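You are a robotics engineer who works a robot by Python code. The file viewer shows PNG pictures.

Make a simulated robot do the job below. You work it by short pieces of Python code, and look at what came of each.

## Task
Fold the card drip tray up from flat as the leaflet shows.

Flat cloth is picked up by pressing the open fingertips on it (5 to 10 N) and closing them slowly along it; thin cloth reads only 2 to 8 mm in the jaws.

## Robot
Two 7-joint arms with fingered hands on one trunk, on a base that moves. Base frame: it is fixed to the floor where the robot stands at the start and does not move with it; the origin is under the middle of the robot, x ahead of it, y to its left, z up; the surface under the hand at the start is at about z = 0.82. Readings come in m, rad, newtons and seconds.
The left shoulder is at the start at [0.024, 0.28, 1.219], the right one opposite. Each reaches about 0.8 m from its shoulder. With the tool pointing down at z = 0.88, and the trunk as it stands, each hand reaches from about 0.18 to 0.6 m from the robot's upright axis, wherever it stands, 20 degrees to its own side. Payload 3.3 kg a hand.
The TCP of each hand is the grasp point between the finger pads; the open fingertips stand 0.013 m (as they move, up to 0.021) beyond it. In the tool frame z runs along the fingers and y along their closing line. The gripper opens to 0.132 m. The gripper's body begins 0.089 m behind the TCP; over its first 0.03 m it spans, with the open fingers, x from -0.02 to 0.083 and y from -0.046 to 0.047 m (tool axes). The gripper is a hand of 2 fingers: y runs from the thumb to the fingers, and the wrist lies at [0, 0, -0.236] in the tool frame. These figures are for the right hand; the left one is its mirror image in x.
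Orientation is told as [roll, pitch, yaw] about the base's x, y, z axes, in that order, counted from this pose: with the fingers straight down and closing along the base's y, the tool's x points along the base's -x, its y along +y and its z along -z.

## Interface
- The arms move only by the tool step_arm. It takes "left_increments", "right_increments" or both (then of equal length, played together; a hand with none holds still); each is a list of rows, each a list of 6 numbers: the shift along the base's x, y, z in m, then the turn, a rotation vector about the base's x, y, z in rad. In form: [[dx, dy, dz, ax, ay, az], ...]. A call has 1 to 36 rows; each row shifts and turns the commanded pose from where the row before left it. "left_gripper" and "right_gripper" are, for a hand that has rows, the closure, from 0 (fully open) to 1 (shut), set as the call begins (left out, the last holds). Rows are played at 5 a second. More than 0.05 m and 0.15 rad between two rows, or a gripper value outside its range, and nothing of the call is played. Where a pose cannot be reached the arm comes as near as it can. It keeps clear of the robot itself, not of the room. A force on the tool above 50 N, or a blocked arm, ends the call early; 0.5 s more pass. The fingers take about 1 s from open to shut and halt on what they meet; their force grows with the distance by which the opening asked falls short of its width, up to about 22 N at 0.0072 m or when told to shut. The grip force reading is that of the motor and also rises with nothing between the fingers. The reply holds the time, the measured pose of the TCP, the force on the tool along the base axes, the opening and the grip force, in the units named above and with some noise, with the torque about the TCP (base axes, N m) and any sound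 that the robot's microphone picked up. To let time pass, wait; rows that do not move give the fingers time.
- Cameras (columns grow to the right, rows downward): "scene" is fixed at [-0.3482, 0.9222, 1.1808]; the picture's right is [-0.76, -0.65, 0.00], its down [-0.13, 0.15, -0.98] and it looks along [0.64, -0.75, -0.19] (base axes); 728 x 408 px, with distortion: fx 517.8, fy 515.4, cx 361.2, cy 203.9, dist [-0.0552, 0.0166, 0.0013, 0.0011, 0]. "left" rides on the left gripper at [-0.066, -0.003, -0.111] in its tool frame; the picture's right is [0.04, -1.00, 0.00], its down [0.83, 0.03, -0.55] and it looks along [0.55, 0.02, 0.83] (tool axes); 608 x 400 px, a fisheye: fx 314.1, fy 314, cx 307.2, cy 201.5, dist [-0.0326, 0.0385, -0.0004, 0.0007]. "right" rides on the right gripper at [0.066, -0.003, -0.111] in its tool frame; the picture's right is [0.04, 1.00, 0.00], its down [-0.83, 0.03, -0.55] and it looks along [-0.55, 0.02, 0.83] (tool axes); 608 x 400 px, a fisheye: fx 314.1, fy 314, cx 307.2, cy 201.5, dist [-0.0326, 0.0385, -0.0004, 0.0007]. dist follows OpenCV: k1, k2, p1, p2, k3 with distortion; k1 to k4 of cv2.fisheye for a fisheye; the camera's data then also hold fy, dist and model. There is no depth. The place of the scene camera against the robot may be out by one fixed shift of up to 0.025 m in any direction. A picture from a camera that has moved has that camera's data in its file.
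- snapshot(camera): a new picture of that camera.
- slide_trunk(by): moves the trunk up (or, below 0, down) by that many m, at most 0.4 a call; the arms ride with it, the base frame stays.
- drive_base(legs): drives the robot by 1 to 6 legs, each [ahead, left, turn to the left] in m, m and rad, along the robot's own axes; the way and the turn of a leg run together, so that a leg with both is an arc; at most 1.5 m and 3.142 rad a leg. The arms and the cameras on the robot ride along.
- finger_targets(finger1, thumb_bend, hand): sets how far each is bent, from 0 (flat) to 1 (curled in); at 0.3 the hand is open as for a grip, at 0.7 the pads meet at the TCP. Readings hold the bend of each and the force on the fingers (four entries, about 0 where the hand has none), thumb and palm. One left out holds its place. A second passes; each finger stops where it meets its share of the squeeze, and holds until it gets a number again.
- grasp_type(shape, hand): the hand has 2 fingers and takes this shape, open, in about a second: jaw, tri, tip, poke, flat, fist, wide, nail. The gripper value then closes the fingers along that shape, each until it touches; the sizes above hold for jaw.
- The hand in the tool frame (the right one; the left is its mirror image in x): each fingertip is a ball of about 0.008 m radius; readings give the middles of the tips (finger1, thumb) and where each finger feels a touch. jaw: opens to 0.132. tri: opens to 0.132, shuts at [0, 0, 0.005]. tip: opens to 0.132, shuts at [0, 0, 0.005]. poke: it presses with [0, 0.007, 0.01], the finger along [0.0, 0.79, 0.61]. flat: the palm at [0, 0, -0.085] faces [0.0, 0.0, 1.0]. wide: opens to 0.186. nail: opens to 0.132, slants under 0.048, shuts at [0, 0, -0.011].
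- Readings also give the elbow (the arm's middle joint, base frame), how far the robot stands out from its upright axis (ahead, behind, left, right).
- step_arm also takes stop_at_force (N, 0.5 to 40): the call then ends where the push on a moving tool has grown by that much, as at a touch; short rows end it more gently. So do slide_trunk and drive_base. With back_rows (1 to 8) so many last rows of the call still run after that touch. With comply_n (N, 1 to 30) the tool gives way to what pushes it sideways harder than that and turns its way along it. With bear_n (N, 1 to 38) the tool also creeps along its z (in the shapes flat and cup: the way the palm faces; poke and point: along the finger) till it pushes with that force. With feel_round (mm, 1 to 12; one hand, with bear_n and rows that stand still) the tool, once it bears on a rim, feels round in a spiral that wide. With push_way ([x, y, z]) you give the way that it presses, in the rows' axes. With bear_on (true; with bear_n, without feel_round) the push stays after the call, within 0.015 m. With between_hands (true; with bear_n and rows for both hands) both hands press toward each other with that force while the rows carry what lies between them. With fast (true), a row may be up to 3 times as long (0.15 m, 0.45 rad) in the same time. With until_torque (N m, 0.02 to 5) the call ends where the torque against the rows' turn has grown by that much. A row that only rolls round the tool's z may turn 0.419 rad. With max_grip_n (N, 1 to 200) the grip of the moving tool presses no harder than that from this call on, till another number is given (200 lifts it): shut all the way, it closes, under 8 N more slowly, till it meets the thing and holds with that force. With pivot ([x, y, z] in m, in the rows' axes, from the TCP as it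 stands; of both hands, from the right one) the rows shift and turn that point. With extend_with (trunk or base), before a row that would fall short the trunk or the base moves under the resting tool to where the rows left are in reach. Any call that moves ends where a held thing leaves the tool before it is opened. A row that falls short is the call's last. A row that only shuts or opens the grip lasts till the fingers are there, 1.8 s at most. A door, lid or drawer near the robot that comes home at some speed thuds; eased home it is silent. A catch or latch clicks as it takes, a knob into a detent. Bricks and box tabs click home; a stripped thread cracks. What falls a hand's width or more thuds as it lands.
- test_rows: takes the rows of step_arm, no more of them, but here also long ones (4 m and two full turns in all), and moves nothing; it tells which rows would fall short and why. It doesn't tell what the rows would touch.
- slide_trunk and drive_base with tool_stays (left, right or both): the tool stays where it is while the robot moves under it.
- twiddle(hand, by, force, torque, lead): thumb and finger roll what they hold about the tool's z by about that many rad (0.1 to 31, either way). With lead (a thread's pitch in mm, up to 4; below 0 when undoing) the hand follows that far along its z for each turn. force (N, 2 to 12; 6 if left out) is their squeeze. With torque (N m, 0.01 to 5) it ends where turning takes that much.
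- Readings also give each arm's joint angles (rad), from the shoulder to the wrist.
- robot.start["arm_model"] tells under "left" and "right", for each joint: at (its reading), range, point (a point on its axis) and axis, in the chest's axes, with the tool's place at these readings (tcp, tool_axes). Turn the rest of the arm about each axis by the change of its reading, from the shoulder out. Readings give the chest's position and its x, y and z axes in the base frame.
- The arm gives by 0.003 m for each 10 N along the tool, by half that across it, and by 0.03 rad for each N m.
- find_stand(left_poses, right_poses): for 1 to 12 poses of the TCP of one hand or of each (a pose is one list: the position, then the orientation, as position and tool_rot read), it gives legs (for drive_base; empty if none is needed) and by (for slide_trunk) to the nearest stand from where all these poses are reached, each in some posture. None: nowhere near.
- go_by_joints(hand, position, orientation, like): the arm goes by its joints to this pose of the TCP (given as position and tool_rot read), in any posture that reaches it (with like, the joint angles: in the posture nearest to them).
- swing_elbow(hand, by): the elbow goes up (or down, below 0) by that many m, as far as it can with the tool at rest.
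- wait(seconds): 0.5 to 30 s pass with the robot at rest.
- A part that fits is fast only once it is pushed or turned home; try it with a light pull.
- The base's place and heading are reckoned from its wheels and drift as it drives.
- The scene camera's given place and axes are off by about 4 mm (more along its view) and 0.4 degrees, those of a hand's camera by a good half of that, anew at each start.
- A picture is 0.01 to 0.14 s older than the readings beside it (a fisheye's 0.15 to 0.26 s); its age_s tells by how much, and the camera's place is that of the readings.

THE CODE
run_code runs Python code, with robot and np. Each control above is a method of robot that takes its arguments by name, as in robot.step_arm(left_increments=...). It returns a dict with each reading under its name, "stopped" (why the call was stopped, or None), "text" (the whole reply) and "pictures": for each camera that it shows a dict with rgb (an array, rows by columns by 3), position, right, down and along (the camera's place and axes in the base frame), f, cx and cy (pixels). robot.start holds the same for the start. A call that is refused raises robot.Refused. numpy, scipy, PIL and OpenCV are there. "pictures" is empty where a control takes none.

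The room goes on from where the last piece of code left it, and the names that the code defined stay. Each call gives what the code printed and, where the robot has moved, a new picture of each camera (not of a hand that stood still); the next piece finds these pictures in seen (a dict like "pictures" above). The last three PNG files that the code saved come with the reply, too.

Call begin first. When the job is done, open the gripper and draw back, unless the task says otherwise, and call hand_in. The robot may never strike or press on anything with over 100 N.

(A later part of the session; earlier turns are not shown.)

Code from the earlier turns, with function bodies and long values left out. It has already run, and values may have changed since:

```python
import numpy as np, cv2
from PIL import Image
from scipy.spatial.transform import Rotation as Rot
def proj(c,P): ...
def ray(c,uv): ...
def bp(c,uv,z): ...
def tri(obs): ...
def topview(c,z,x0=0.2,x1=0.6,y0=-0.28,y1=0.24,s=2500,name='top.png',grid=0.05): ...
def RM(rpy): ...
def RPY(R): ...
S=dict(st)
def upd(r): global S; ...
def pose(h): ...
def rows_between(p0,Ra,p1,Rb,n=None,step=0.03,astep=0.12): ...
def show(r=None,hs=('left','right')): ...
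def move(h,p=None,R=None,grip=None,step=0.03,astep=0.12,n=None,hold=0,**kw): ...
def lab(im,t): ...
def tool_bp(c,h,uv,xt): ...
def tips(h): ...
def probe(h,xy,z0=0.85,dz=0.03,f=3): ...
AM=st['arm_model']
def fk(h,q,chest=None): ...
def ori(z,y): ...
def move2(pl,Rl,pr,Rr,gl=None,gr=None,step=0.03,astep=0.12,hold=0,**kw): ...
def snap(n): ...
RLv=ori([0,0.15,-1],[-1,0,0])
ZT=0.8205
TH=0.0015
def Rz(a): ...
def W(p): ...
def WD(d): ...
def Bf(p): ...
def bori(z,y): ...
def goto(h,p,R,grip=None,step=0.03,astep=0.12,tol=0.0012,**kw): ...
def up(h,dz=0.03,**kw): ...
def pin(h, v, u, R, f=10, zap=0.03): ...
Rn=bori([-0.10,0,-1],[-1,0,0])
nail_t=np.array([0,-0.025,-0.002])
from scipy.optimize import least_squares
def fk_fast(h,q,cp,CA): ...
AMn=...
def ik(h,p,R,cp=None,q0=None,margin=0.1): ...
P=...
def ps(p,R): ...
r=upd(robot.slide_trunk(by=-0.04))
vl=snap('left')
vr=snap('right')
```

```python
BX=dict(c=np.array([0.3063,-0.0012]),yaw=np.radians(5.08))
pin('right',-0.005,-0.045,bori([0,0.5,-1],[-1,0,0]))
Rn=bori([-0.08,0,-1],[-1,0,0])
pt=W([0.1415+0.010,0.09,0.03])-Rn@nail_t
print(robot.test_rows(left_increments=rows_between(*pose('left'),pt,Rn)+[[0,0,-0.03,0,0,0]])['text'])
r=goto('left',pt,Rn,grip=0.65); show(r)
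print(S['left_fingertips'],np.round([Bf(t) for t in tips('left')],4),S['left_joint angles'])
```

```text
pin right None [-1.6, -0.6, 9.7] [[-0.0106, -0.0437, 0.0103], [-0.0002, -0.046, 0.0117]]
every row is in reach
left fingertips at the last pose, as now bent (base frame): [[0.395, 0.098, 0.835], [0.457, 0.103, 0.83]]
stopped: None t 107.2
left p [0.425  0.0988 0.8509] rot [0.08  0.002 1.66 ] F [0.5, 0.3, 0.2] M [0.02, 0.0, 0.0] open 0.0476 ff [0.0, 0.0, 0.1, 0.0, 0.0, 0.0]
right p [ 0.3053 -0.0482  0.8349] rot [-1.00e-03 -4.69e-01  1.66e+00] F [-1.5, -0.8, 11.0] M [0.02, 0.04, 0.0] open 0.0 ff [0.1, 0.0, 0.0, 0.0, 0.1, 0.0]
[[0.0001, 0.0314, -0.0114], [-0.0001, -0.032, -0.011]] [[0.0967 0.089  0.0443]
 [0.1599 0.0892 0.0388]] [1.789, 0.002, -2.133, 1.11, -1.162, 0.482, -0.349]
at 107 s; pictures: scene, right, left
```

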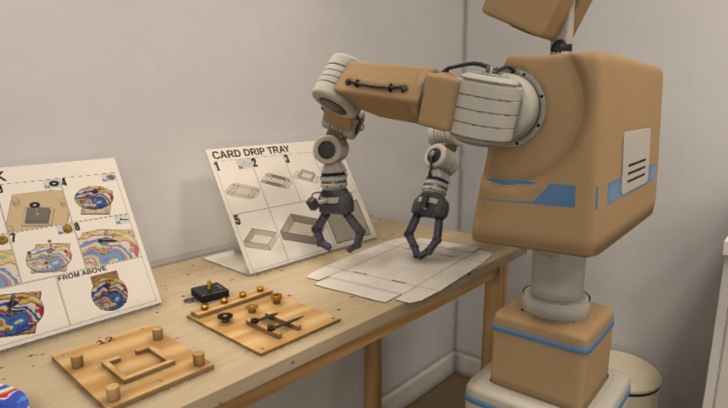

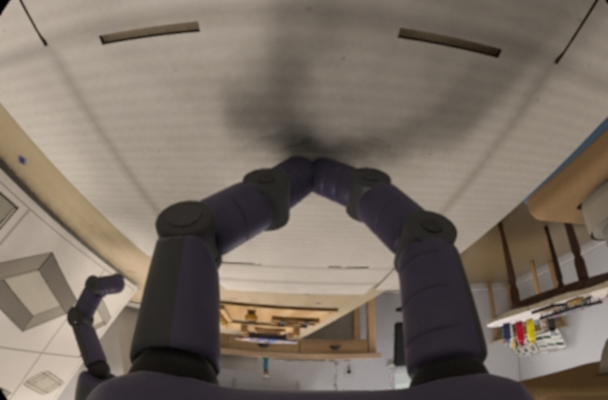

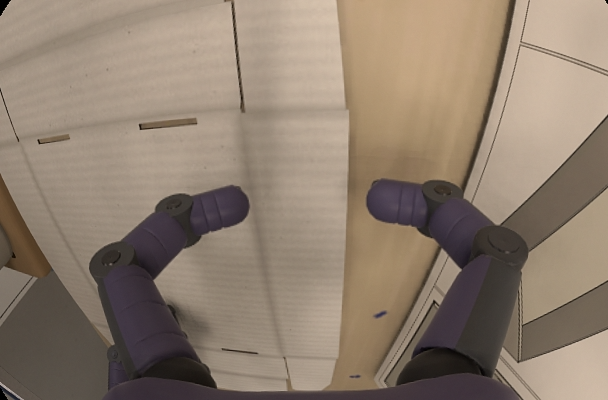

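```python
def crop(c,P,half=60,scale=6):
    u,v=proj(c,P); u=int(u);v=int(v)
    im=cv2.copyMakeBorder(c['rgb'],300,300,300,300,cv2.BORDER_CONSTANT)[v+300-half:v+300+half,u+300-half:u+300+half]
    return cv2.resize(im,None,fx=scale,fy=scale,interpolation=cv2.INTER_CUBIC)
def save(im,n='a.png'): Image.fromarray(im).save(n)
def btips(h): return np.round([Bf(t) for t in tips(h)],4).tolist()
move('left',pose('left')[0]+[0,0,-0.022],step=0.012)
r=upd(robot.step_arm(left_increments=[[0,0,-0.001,0,0,0]]*14,stop_at_force=2.5)); show(r); print(btips('left'))
r=upd(robot.step_arm(left_increments=[[0]*6]*5,bear_n=3,push_way=[0,0,-1],bear_on=True)); show(r); print(btips('left'),S.get('left_touch'),S['left_fingertips'])
vl=snap('left');vr=snap('right')
save(np.hstack([crop(vl,tips('left')[1]),crop(vr,tips('left')[1],30,12)[::-1,::-1]]))
```

```text
stopped: stopped in row 12 (left hand): the force on the tool changed by as much as was asked; the commanded pose now lies on the row's line, as far along as the tool got t 110.8
left p [0.4243 0.0993 0.819 ] rot [0.078 0.002 1.658] F [0.2, 0.1, 2.0] M [0.0, -0.04, 0.0] open 0.0435 ff [0.1, 0.0, 0.0, 0.0, 0.9, 0.0]
right p [ 0.3053 -0.0482  0.8349] rot [-1.00e-03 -4.69e-01  1.66e+00] F [-1.4, -1.2, 9.8] M [-0.02, 0.03, 0.02] open 0.0 ff [0.1, 0.1, 0.0, 0.0, 0.0, 0.0]
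[[0.096, 0.0896, 0.0123], [0.1586, 0.0898, 0.0077]]
stopped: None t 112.3
left p [0.4246 0.0992 0.8185] rot [7.600e-02 1.000e-03 1.657e+00] F [-1.6, -0.6, 4.2] M [0.01, -0.13, -0.01] open 0.0441 ff [0.0, 0.0, 0.0, 0.0, 4.4, 0.0]
right p [ 0.3053 -0.0482  0.8349] rot [-1.00e-03 -4.69e-01  1.66e+00] F [0.3, -0.1, 10.5] M [0.0, 0.03, -0.04] open 0.0 ff [0.0, 0.1, 0.0, 0.0, 0.0, 0.1]
[[0.0963, 0.0895, 0.0118], [0.1588, 0.0897, 0.0073]] [None, [0.0004, -0.0321, -0.0041]] [[0.0001, 0.0314, -0.0114], [-0.0002, -0.0313, -0.0117]]
at 112 s; pictures: scene, left, a.png
```

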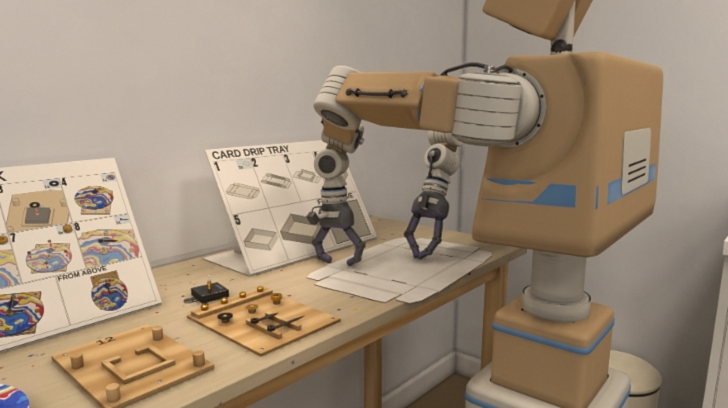

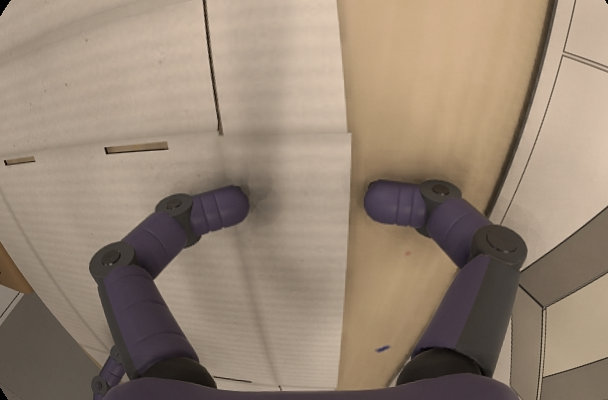

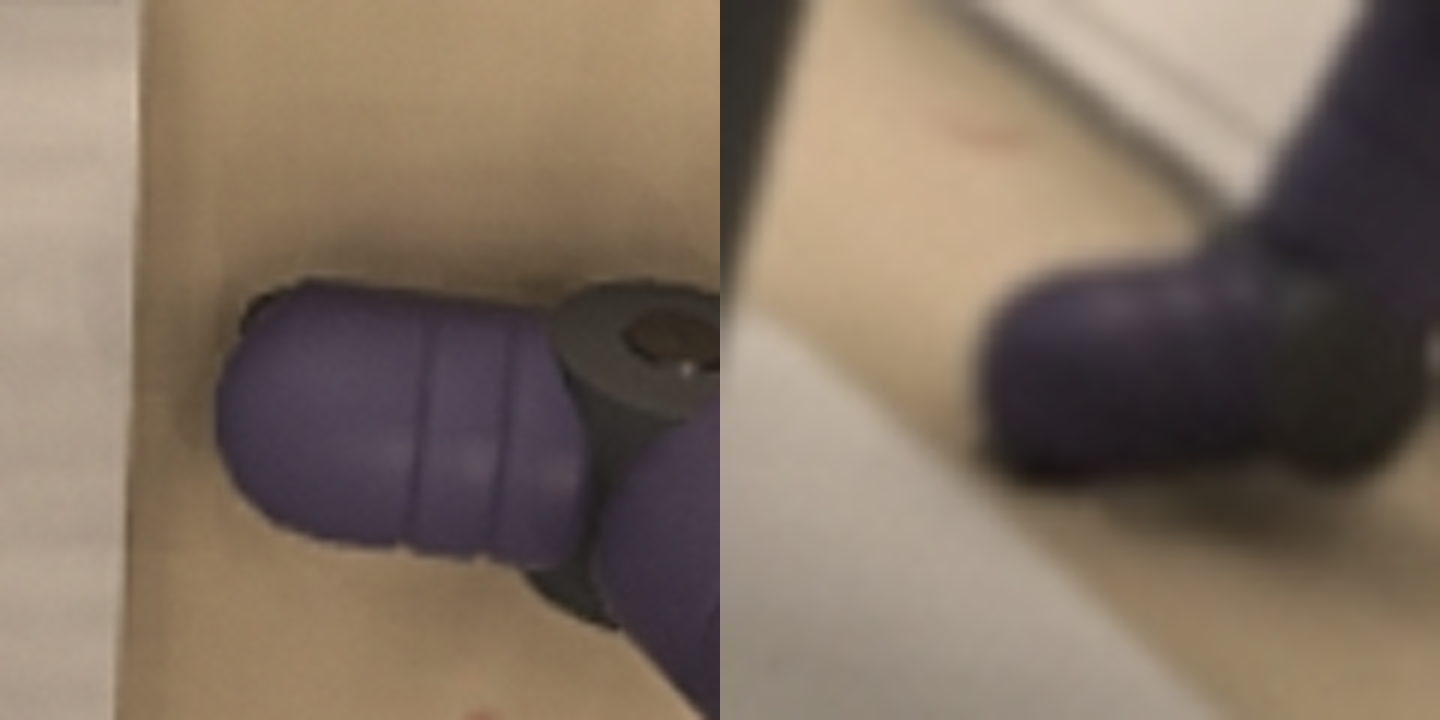

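```python
def slide(h,d,n,f=3,**kw):
    r=upd(robot.step_arm(**{h+'_increments':[list(np.r_[np.array(d)/n,0,0,0])]*n+[[0]*6]*2},bear_n=f,push_way=[0,0,-1],bear_on=True,**kw))
    print(r['stopped'],'F',S.get(h+'_mean force'),'tips',btips(h),'touch',r.get(h+'_touch'),S[h+'_finger forces'],'other F',S[('right' if h=='left' else 'left')+'_wrist_force'])
    return r
ims=[]
for k in range(4):
    r=slide('left',WD([-0.004,0,0]),3)
    vl=snap('left');vr=snap('right')
    ims.append(np.vstack([crop(vl,tips('left')[1],50,4),crop(vr,tips('left')[1],25,8)[::-1,::-1]]))
    if abs(S['left_mean force'][0])>7: break
save(np.hstack(ims))
```

```text
None F [1.34, 0.06, 4.3] tips [[0.0944, 0.0887, 0.0137], [0.1565, 0.0888, 0.0083]] touch [None, [-0.0003, -0.0313, -0.0024]] [0.0, 0.1, 0.1, 0.0, 4.3, 0.0] other F [-0.4, -0.6, 10.6]
None F [0.96, 0.26, 2.97] tips [[0.0897, 0.0893, 0.0141], [0.1518, 0.0894, 0.0087]] touch [None, [0.0, -0.0312, -0.0019]] [0.0, 0.1, 0.1, 0.0, 2.7, 0.0] other F [0.0, -1.3, 10.3]
None F [3.13, 0.52, 3.4] tips [[0.0864, 0.0902, 0.015], [0.1495, 0.0908, 0.0078]] touch [None, [-0.0011, -0.0283, -0.001]] [0.0, 0.1, 0.0, 0.0, 5.3, 0.0] other F [-1.2, -1.3, 10.4]
None F [6.17, 1.86, 3.37] tips [[0.0838, 0.0888, 0.0147], [0.1494, 0.0886, 0.0069]] touch [None, [0.0002, -0.0283, -0.0008]] [0.1, 0.0, 0.1, 0.1, 7.5, 0.0] other F [-3.9, 0.0, 8.6]
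at 118 s; pictures: scene, left, a.png
```

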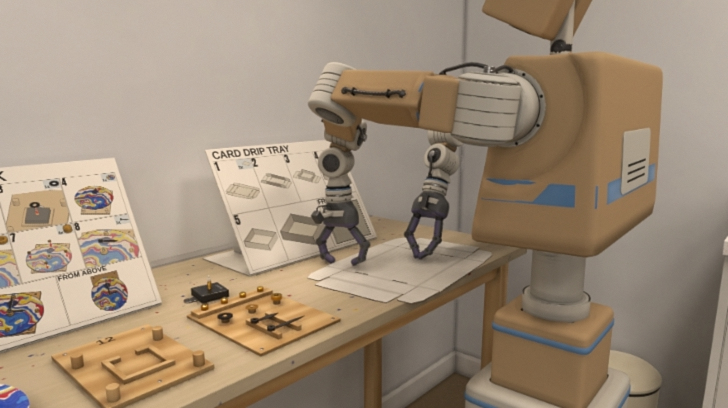

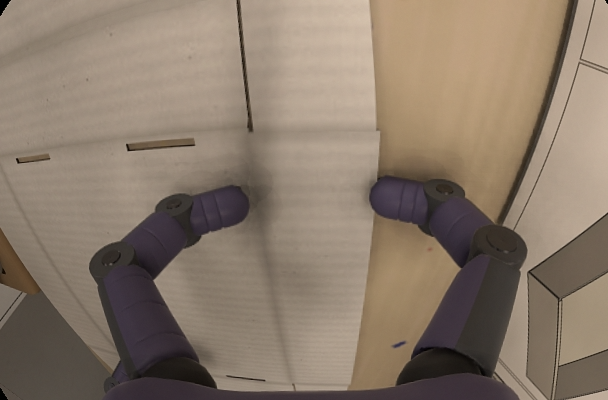

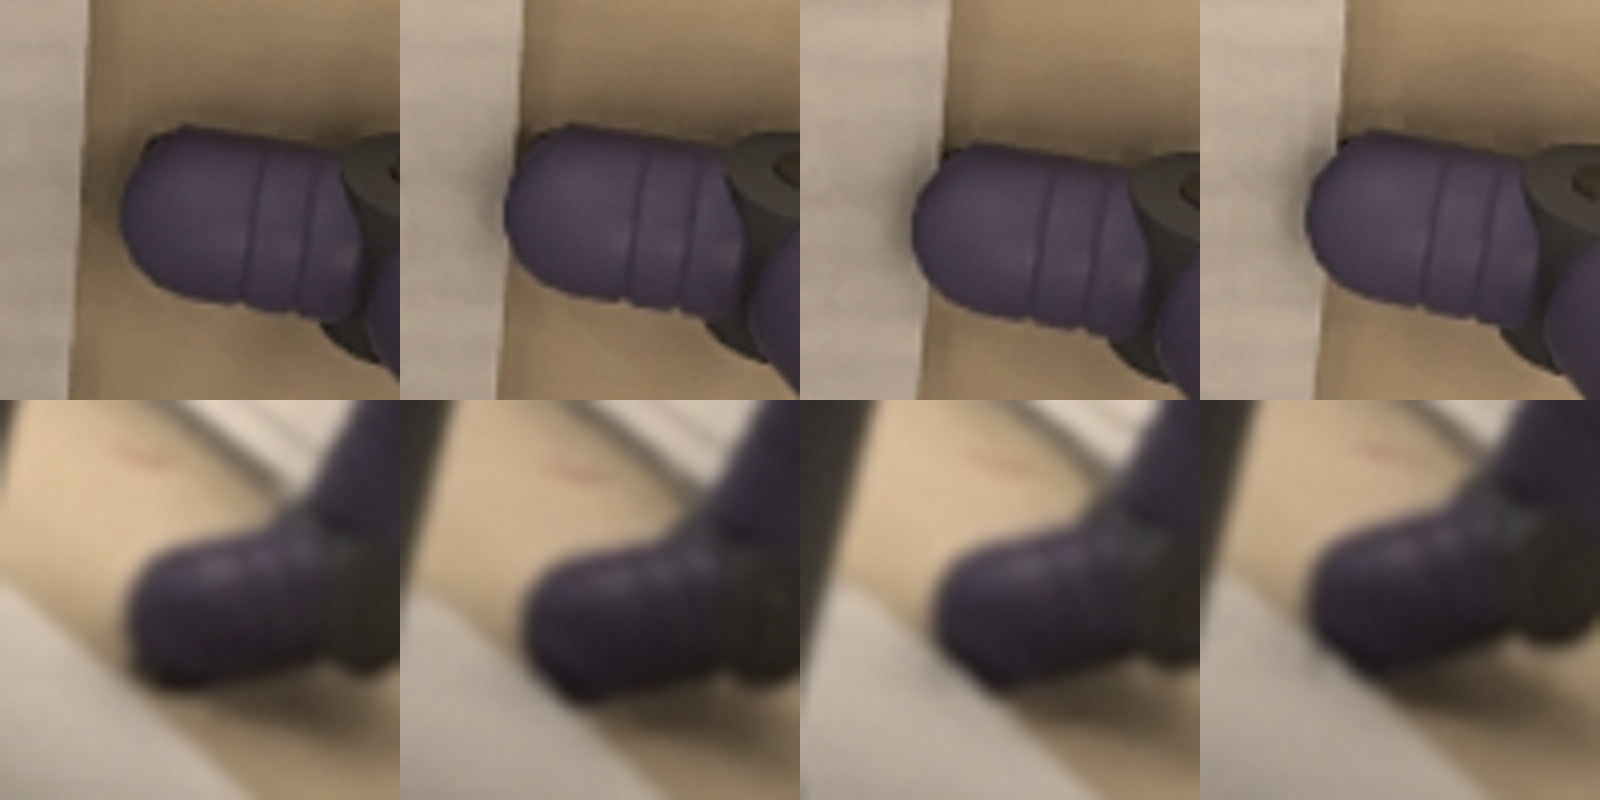

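```python
def rel(h,d,n=3,hold=2,**kw):
    r=upd(robot.step_arm(**{h+'_increments':[list(np.r_[np.array(d)/n,0,0,0])]*n+[[0]*6]*hold},**kw))
    print(r['stopped'],'F',r.get(h+'_mean force',S[h+'_wrist_force']),'tips',btips(h),'touch',r.get(h+'_touch'),S[h+'_finger forces'],'other F',S[('right' if h=='left' else 'left')+'_wrist_force'])
    return r
ims=[]
for k in range(3):
    r=rel('left',WD([-0.0003,0,0.003]),3)
    vl=snap('left');vr=snap('right')
    ims.append(np.vstack([crop(vl,tips('left')[1],50,4),crop(vr,tips('left')[1],25,8)[::-1,::-1]]))
save(np.hstack(ims))
```

```text
None F [5.54, 2.6, -0.13] tips [[0.0834, 0.0906, 0.0154], [0.1481, 0.0902, 0.0073]] touch [None, [0.0056, -0.028, 0.0003]] [0.0, 0.0, 0.0, 0.0, 5.5, 0.0] other F [-4.1, -1.4, 9.1]
None F [3.61, 1.77, -0.95] tips [[0.0828, 0.0904, 0.0188], [0.1455, 0.0909, 0.0114]] touch [None, [0.0055, -0.0267, -0.0001]] [0.1, 0.1, 0.0, 0.0, 3.5, 0.1] other F [-3.8, -1.5, 8.2]
None F [3.67, 0.63, -1.22] tips [[0.0804, 0.0905, 0.0209], [0.1437, 0.0905, 0.0121]] touch [None, [0.0055, -0.0273, -0.0008]] [0.0, 0.1, 0.0, 0.0, 3.1, 0.1] other F [-3.3, -1.6, 9.1]
at 121 s; pictures: scene, left, a.png
```

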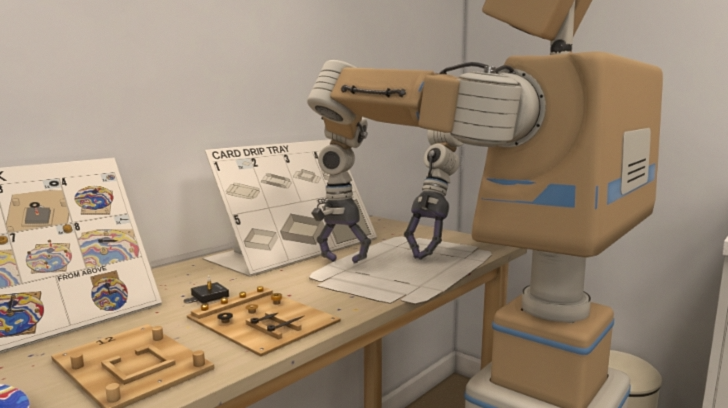

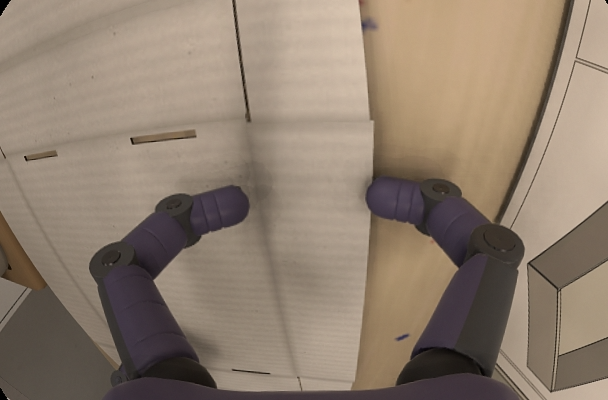

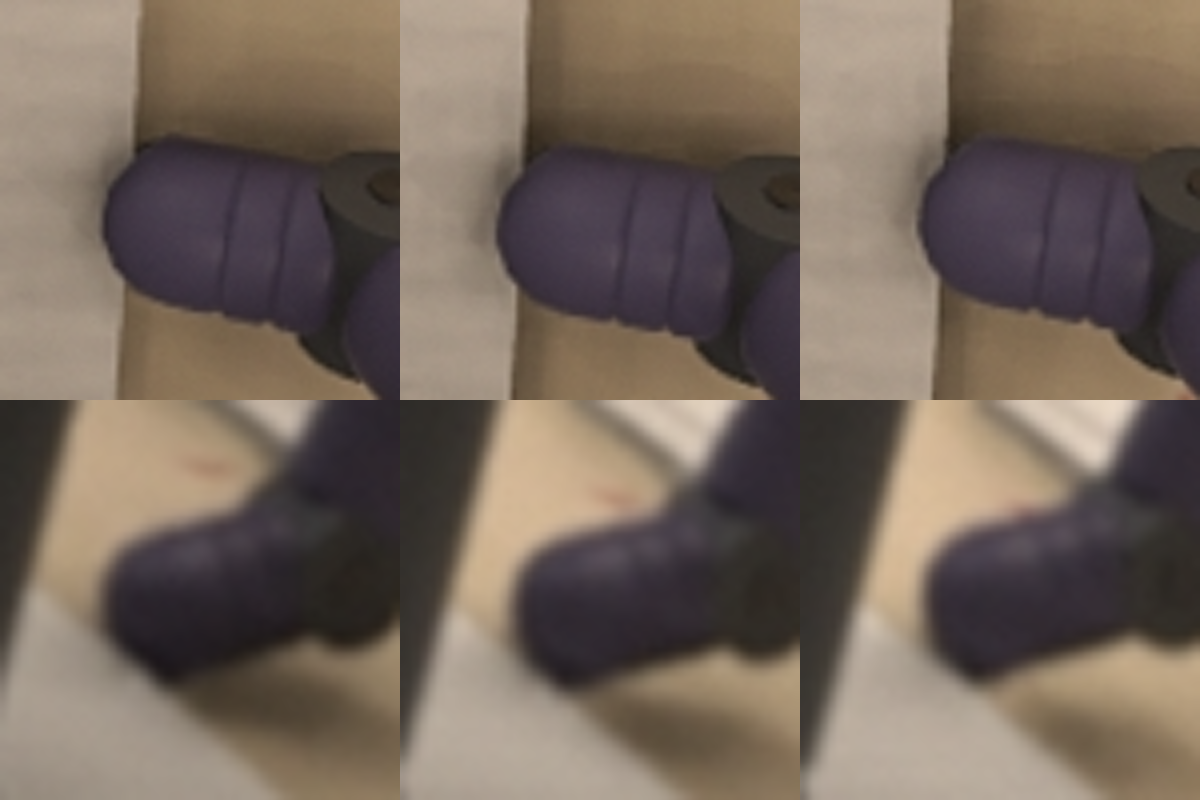

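```python
r=upd(robot.step_arm(right_increments=[[0]*6]*5,bear_n=16,push_way=[0,0,-1],bear_on=True)); show(r)
A_=0.1142;B_=0.0922;H_=0.0495
SLOTS=[]
for su in (1,-1):
    for sv in (1,-1):
        SLOTS.append([[sv*0.0305,su*0.1098,TH],[sv*0.0665,su*0.1098,TH]])
def rotax(p,o,ax,a): return o+Rot.from_rotvec(np.array(ax,float)*a).apply(np.array(p)-o)
def model(ang=None):
    # angles in degrees: far, near, ears (fl,fr,nl,nr), end (l,r), flap (l,r)
    a=dict(far=0,near=0,fl=0,fr=0,nl=0,nr=0,el=0,er=0,il=0,ir=0); a.update(ang or {})
    a={k:np.radians(v) for k,v in a.items()}
    z=TH/2;out={}
    out['base']=np.array([[B_,A_,z],[B_,-A_,z],[-B_,-A_,z],[-B_,A_,z]])
    for sv,w in((1,'far'),(-1,'near')):
        o=np.array([sv*B_,0,z]);ax=[0,-sv,0]
        out[w]=rotax([[sv*B_,A_,z],[sv*(B_+H_),A_,z],[sv*(B_+H_),-A_,z],[sv*B_,-A_,z]],o,ax,a[w])
        for su,e in((1,'l'),(-1,'r')):
            pts=[[sv*(B_+0.001),su*A_,z],[sv*(B_+H_-0.002),su*A_,z],[sv*(B_+H_-0.005),su*(A_+0.066),z],[sv*(B_+H_-0.017),su*(A_+0.086),z],[sv*(B_+0.001),su*(A_+0.086),z]]
            pts=rotax(pts,np.array([0,su*A_,z]),[su,0,0],a[w[0]+e])
            out[w[0]+e]=rotax(pts,o,ax,a[w])
    for su,e in((1,'l'),(-1,'r')):
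        o=np.array([0,su*A_,z]);ax=[su,0,0];h2=0.0545
        out['e'+e]=rotax([[B_,su*A_,z],[B_,su*(A_+h2),z],[-B_,su*(A_+h2),z],[-B_,su*A_,z]],o,ax,a['e'+e])
        pts=rotax([[0.089,su*(A_+h2),z],[0.085,su*(A_+h2+0.052),z],[-0.085,su*(A_+h2+0.052),z],[-0.089,su*(A_+h2),z]],np.array([0,su*(A_+h2),z]),ax,a['i'+e])
        out['i'+e]=rotax(pts,o,ax,a['e'+e])
    return out
def WW(P): return np.r_[BX['c'],ZT]+np.asarray(P,float)@Rz(BX['yaw']).T
def overlay(c,ang=None,scale=2.5,name=None):
    im=cv2.resize(c['rgb'],None,fx=scale,fy=scale,interpolation=cv2.INTER_CUBIC)
    def line(p,q,col):
        P=WW(np.linspace(p,q,16))
        if np.min((P-c['position'])@c['along'])<0.005: return
        uv=(proj(c,P)+0.5)*scale-0.5
        cv2.polylines(im,[np.round(uv*8).astype(np.int32)],False,col,1,cv2.LINE_AA,3)
    for k,P in model(ang).items():
        for i in range(len(P)): line(P[i],P[(i+1)%len(P)],(255,0,0) if k=='base' else (0,160,255))
    for s in SLOTS: line(s[0],s[1],(0,200,0))
    if name: save(im,name)
    return im
vl=snap('left');vr=snap('right')
overlay(vl,dict(far=6),name='a.png');overlay(vr,dict(far=6),name='b.png')
```

```text
stopped: None t 122.4
left p [0.4078 0.0982 0.829 ] rot [7.800e-02 1.000e-03 1.659e+00] F [-0.4, -0.1, -0.4] M [0.0, 0.01, -0.01] open 0.0478 ff [0.0, 0.1, 0.0, 0.0, 0.0, 0.1]
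right p [ 0.3052 -0.0483  0.8348] rot [-1.000e-03 -4.700e-01  1.662e+00] F [-3.2, -2.7, 16.3] M [0.0, 0.04, -0.01] open 0.0 ff [0.0, 0.0, 0.1, 0.0, 0.0, 0.1]
at 122 s; pictures: scene, a.png, b.png
```

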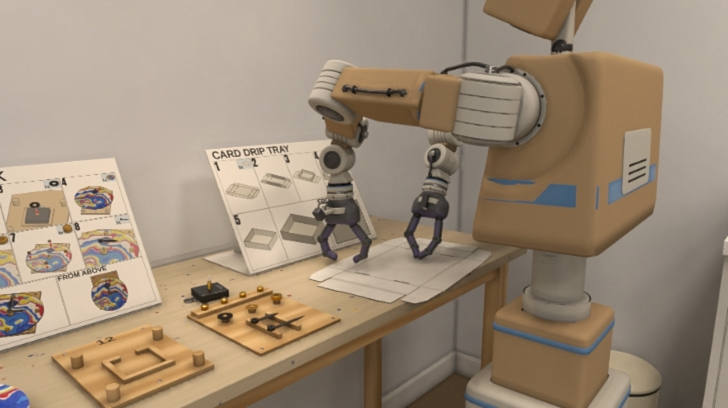

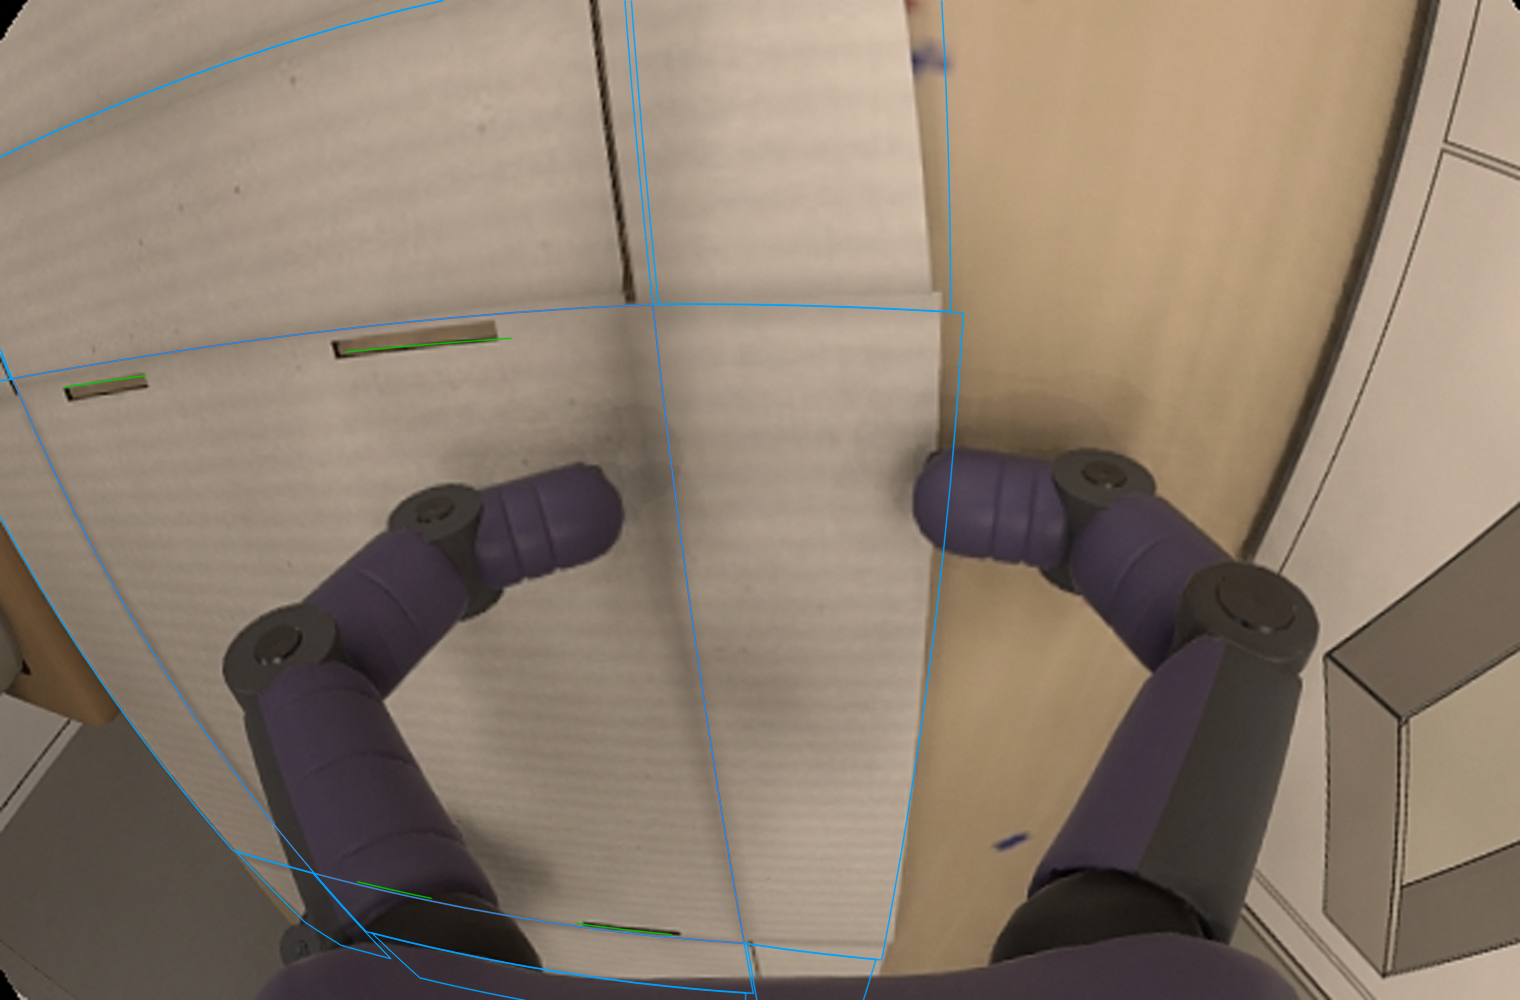

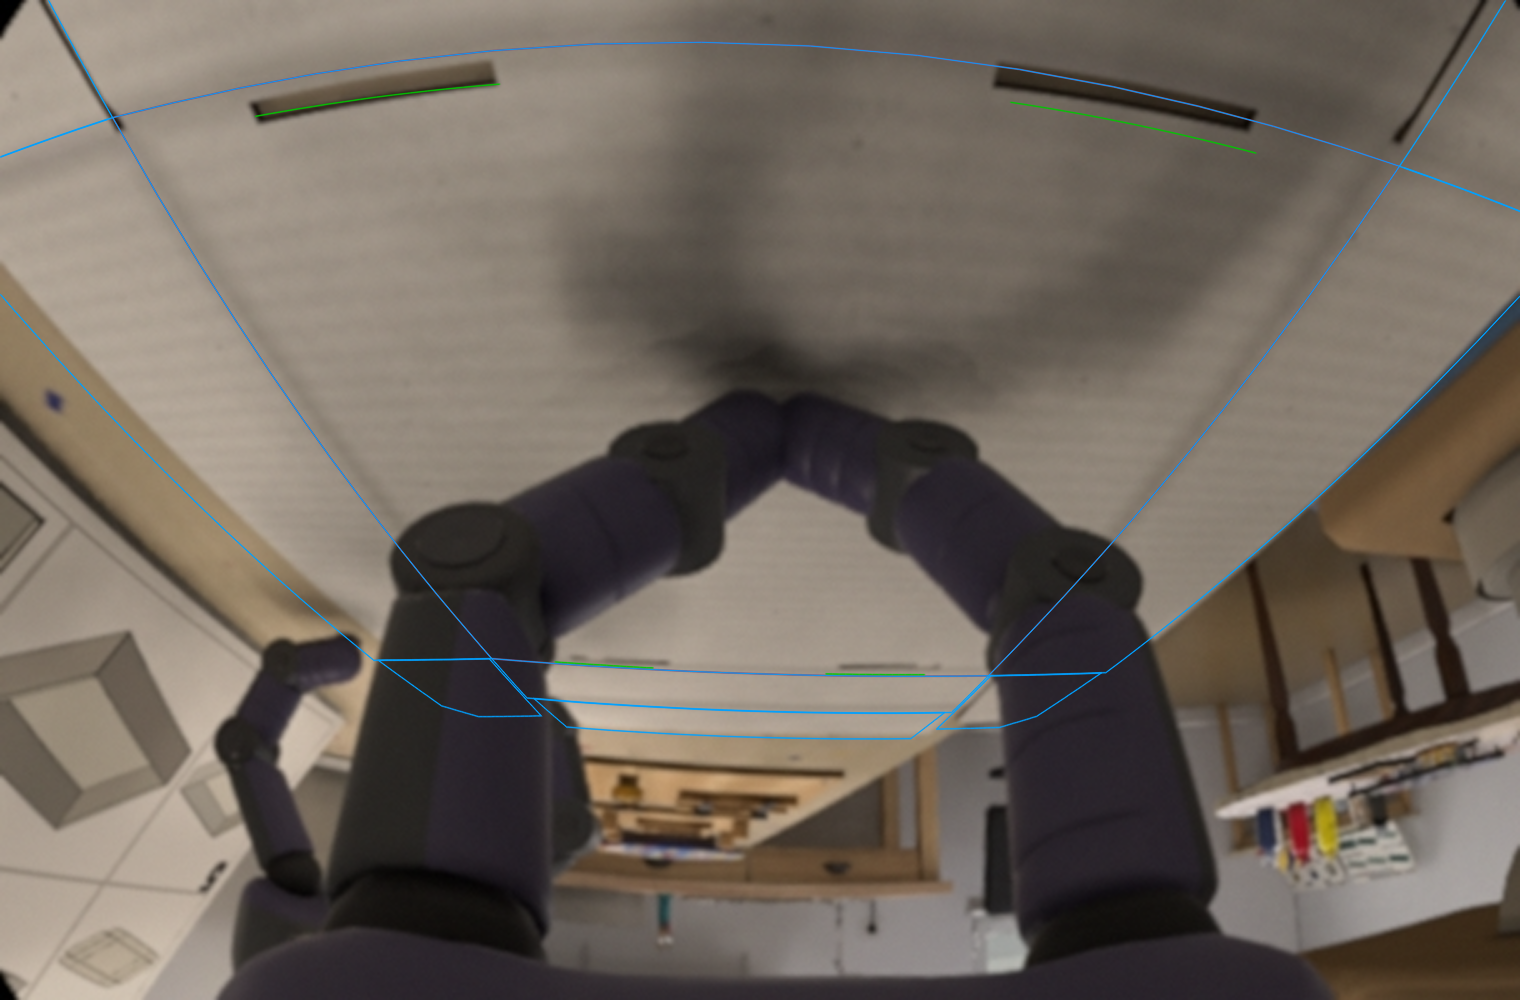

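```python
def rect(c,v0,v1,u0,u1,s=3000,z=TH):
    vs=np.arange(v1,v0,-1/s);us=np.arange(u1,u0,-1/s)
    V,U=np.meshgrid(vs,us,indexing='ij')
    uv=proj(c,WW(np.stack([V,U,np.full_like(V,z)],-1))).astype(np.float32)
    return cv2.remap(c['rgb'],uv[...,0],uv[...,1],cv2.INTER_CUBIC),vs,us
def find_slots(c,win=0.012,verbose=True):
    out=[]
    for s in SLOTS:
        m=np.mean(s,0)
        uv=proj(c,WW(m))
        if not(5<uv[0]<c['rgb'].shape[1]-5 and 5<uv[1]<c['rgb'].shape[0]-5): continue
        im,vs,us=rect(c,m[0]-0.025-win,m[0]+0.025+win,m[1]-0.005-win,m[1]+0.005+win,s=4000)
        g=im.astype(np.float32)[...,2]
        T=np.ones((200,40),np.float32);T[28:172,15:25]=0;T=cv2.GaussianBlur(T,(0,0),3)
        R=cv2.matchTemplate(g,T,cv2.TM_CCOEFF_NORMED); _,mx,_,(j,i)=cv2.minMaxLoc(R)
        q=np.array([vs[0]-(i+99.5)/4000,us[0]-(j+19.5)/4000,TH])
        dist=np.linalg.norm(WW(m)-c['position'])
        if verbose: print('  slot',np.round(m[:2],3),'score %.2f'%mx,'off',np.round((q-m)[:2]*1000,1),'d %.2f'%dist)
        if mx>0.6: out.append((m[:2],WW(q)[:2],1/dist))
    return out
def fit_pose(obs):
    def f(x):
        R=Rz(x[2])[:2,:2]
        return np.concatenate([(x[:2]+R@np.array(m)-w)*wt for m,w,wt in obs])
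    s=least_squares(f,[*BX['c'],BX['yaw']],loss='soft_l1',f_scale=0.008)
    BX['c']=s.x[:2];BX['yaw']=s.x[2]
    R=Rz(s.x[2])[:2,:2]
    print('pose',np.round(BX['c'],4),round(np.degrees(BX['yaw']),2),'res',[np.round((s.x[:2]+R@np.array(m)-w)*1000,1).tolist() for m,w,wt in obs])
def locate(cs,win=0.012,verbose=False):
    for it in range(2):
        obs=sum([find_slots(c,win if it==0 else 0.005,verbose and it==1) for c in cs],[])
        if len(obs)>=2: fit_pose(obs)
        else: print('too few slots',len(obs)); return
locate([vl,vr],verbose=True)
```

```text
pose [ 0.3061 -0.0033] 6.4 res [[0.1, -1.8], [-1.6, -1.5], [-0.6, -1.8], [0.0, 5.5], [1.8, 0.1], [-0.5, 0.7]]
  slot [0.048 0.11 ] score 0.83 off [0.1 1.6] d 0.15
  slot [-0.048  0.11 ] score 0.85 off [1.9 1.1] d 0.22
  slot [ 0.048 -0.11 ] score 0.92 off [0.9 1.9] d 0.30
  slot [-0.048 -0.11 ] score 0.16 off [ 5.1 -5.1] d 0.34
  slot [0.048 0.11 ] score 0.56 off [-5.1 -4.1] d 0.28
  slot [-0.048  0.11 ] score 0.63 off [-0.6 -5.1] d 0.28
  slot [ 0.048 -0.11 ] score 0.91 off [-1.9  0.1] d 0.11
  slot [-0.048 -0.11 ] score 0.90 off [ 0.4 -0.9] d 0.10
pose [ 0.3061 -0.0033] 6.4 res [[0.1, -1.7], [-1.7, -1.4], [-0.6, -2.0], [0.0, 5.1], [1.9, 0.1], [-0.5, 0.8]]
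at 122 s; pictures: none, as the robot has not moved
```

```python
move('left',pose('left')[0]+WD([0.015,0,0.02]),step=0.015)
up('right',0.02)
pin('right',0.0,0.025,bori([0,0.7,-1],[-1,0,0]),f=15,zap=0.02)
Rn=bori([-0.08,0,-1],[-1,0,0])
r=goto('left',W([0.1415+0.008,0.08,0.008])-Rn@nail_t,Rn,grip=0.65)
r=upd(robot.step_arm(left_increments=[[0,0,-0.001,0,0,0]]*14,stop_at_force=2.5)); print(r['stopped'],btips('left'))
vl=snap('left');vr=snap('right'); locate([vl])
ims=[]
for k in range(4):
    r=slide('left',WD([-0.0035,0,0]),3)
    vl=snap('left')
    ims.append(crop(vl,tips('left')[1],50,4))
    if abs(S['left_mean force'][0])>5: break
save(np.hstack(ims))
```

```text
pin right None [-1.5, -2.4, 14.7] [[-0.0047, 0.025, 0.0114], [0.0061, 0.0237, 0.0117]]
stopped in row 10 (left hand): the force on the tool changed by as much as was asked; the commanded pose now lies on the row's line, as far along as the tool got [[0.0928, 0.0787, 0.012], [0.156, 0.0786, 0.0069]]
pose [ 0.3057 -0.0015] 7.12 res [[-0.0, 0.0], [0.0, -0.2]]
pose [ 0.3055 -0.0014] 7.12 res [[0.0, -0.0], [-0.0, -0.0]]
None F [1.1, 0.32, 2.46] tips [[0.0899, 0.0775, 0.0115], [0.1528, 0.0769, 0.0079]] touch [None, [0.0005, -0.0318, -0.0028]] [0.1, 0.0, 0.0, 0.0, 3.1, 0.1] other F [-1.3, -3.0, 15.0]
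None F [1.72, -0.04, 4.83] tips [[0.0882, 0.0762, 0.0147], [0.1513, 0.0749, 0.0084]] touch [None, [-0.0004, -0.0307, -0.0027]] [0.0, 0.1, 0.2, 0.0, 4.9, 0.0] other F [-1.1, -1.0, 15.4]
None F [3.47, -0.59, 3.4] tips [[0.0843, 0.077, 0.0148], [0.1487, 0.0755, 0.0076]] touch [None, [-0.0002, -0.0284, -0.001]] [0.1, 0.0, 0.0, 0.0, 5.8, 0.1] other F [-0.9, -1.5, 14.5]
None F [7.69, -0.25, 4.1] tips [[0.0824, 0.0761, 0.0146], [0.1474, 0.0753, 0.0078]] touch [None, [0.0002, -0.0296, 0.0005]] [0.1, 0.0, 0.0, 0.0, 10.1, 0.0] other F [-1.8, -2.7, 14.7]
at 140 s; pictures: scene, right, left, a.png
```

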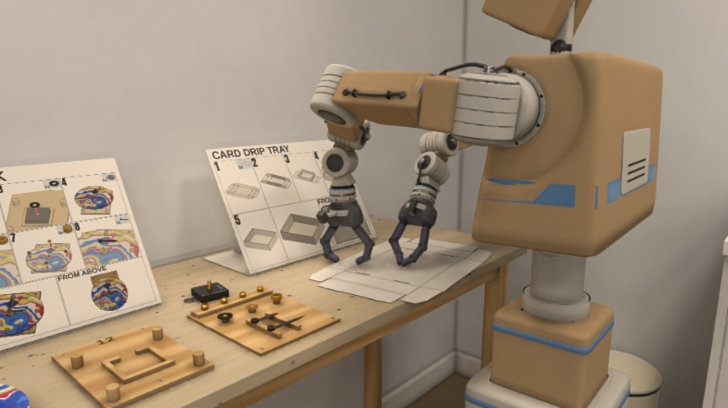

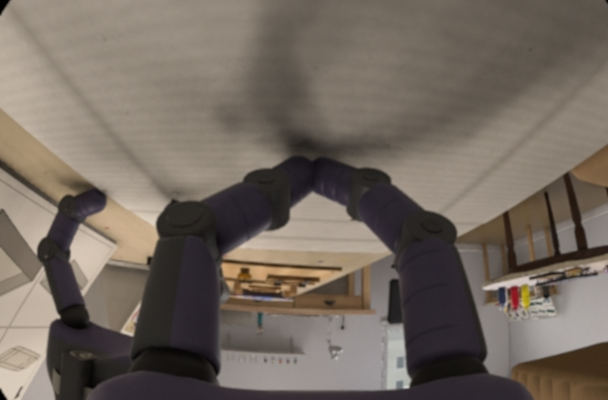

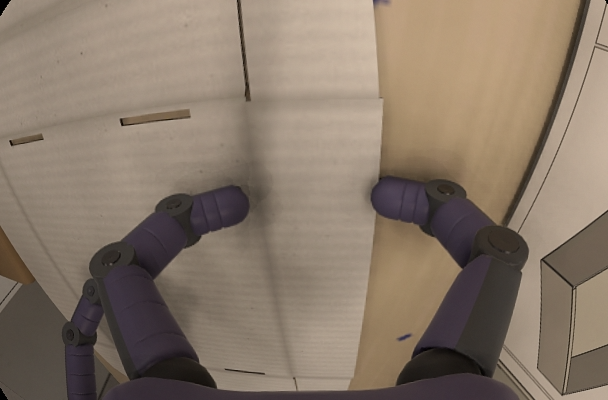

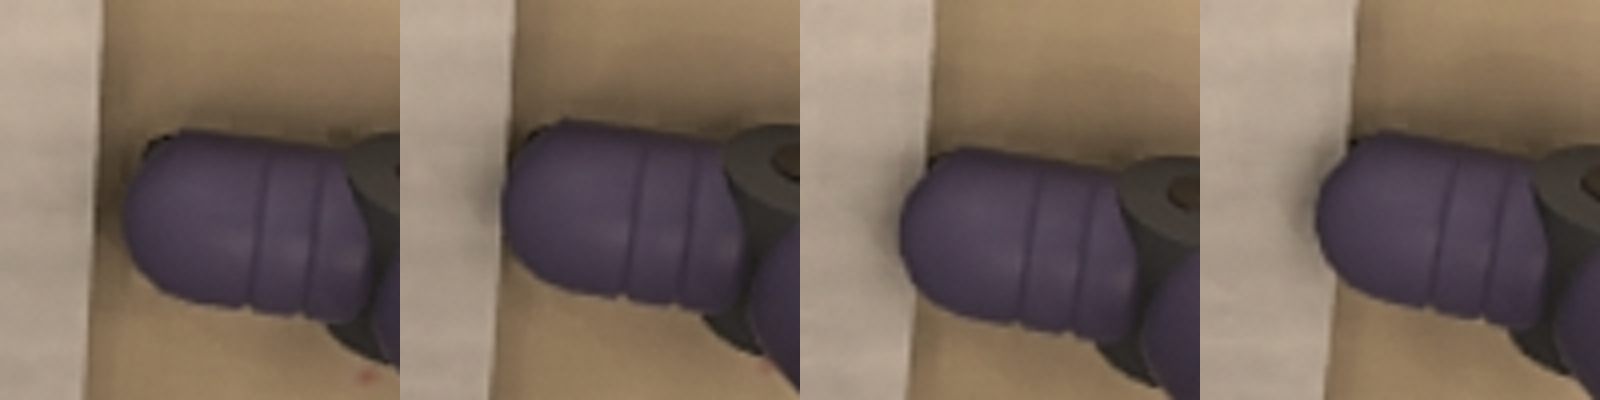

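```python
def path(h,pts,hold=2,**kw):
    pts=np.array(pts); d=np.diff(pts,axis=0)
    rows=[list(np.r_[x,0,0,0]) for x in d]+[[0]*6]*hold
    r=upd(robot.step_arm(**{h+'_increments':rows},**kw))
    F=np.array(r.get(h+'_mean force',S[h+'_wrist_force']))
    print(r['stopped'],'Fb',np.round(Rz(-BX['yaw'])@F,2),'tips',btips(h),'touch',r.get(h+'_touch'),S[h+'_finger forces'],'other F',S[('right' if h=='left' else 'left')+'_wrist_force'])
    return r
def arcpt(t): 
    t=np.radians(t); return WD([-0.046*(1-np.cos(t)),0,0.049*np.sin(t)+0.003*min(1,t/0.1)])
r=path('left',[arcpt(t) for t in np.linspace(0,20,8)])
vl=snap('left');vr=snap('right')
save(np.hstack([crop(vl,tips('left')[1],60,6),crop(vr,tips('left')[1],60,6)[::-1,::-1]]))
```

```text
None Fb [ 7.52  1.   -0.69] tips [[0.0803, 0.0782, 0.0354], [0.1447, 0.0773, 0.0276]] touch [None, [0.0033, -0.0292, 0.0005]] [0.0, 0.0, 0.0, 0.0, 7.7, 0.0] other F [-3.7, -2.6, 14.8]
at 142 s; pictures: scene, left, a.png
```

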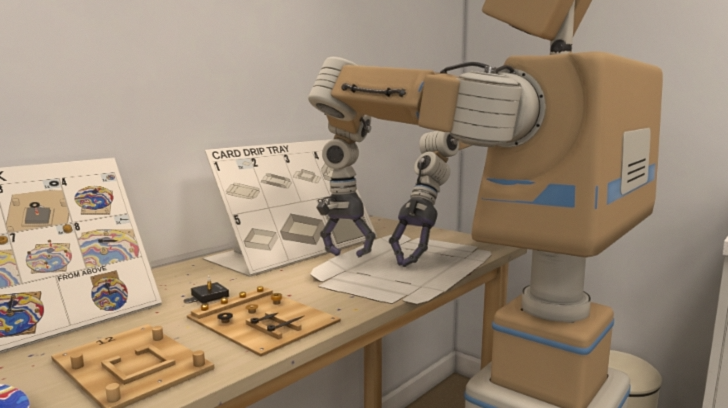

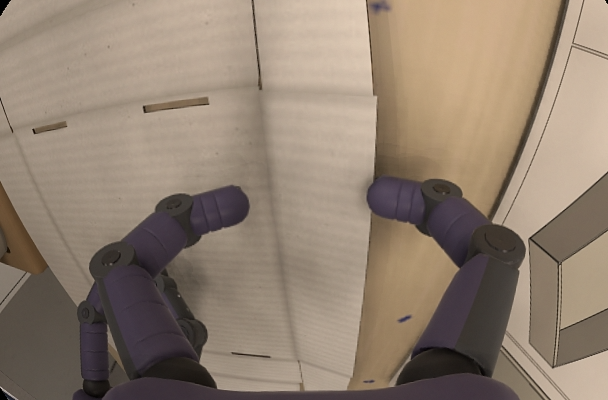

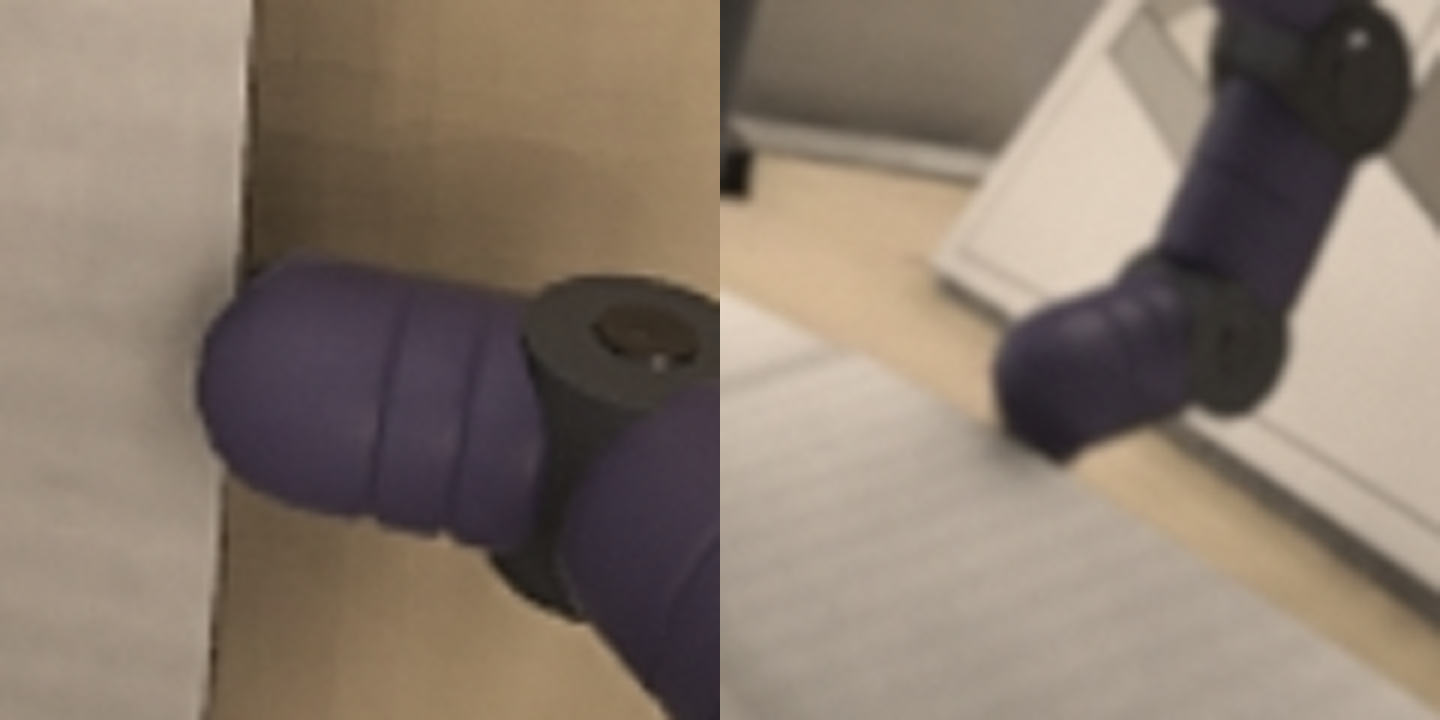

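```python
r=path('left',[arcpt(t) for t in np.linspace(20,38,7)])
r=path('left',[arcpt(t) for t in np.linspace(38,55,7)])
vl=snap('left');vr=snap('right')
save(np.hstack([crop(vl,tips('left')[1],60,6),crop(vr,tips('left')[1],60,6)[::-1,::-1]]))
overlay(vr,dict(far=58),name='b.png')
```

```text
None Fb [-0.03  0.24  0.29] tips [[0.0707, 0.078, 0.0487], [0.1328, 0.0773, 0.0422]] touch None [0.1, 0.0, 0.0, 0.0, 0.1, 0.1] other F [-3.2, -1.8, 15.1]
None Fb [ 0.06 -0.07  0.09] tips [[0.0603, 0.0753, 0.057], [0.1224, 0.0747, 0.0505]] touch None [0.0, 0.0, 0.0, 0.1, 0.0, 0.0] other F [-3.3, -1.6, 15.6]
at 146 s; pictures: scene, left, a.png, b.png
```

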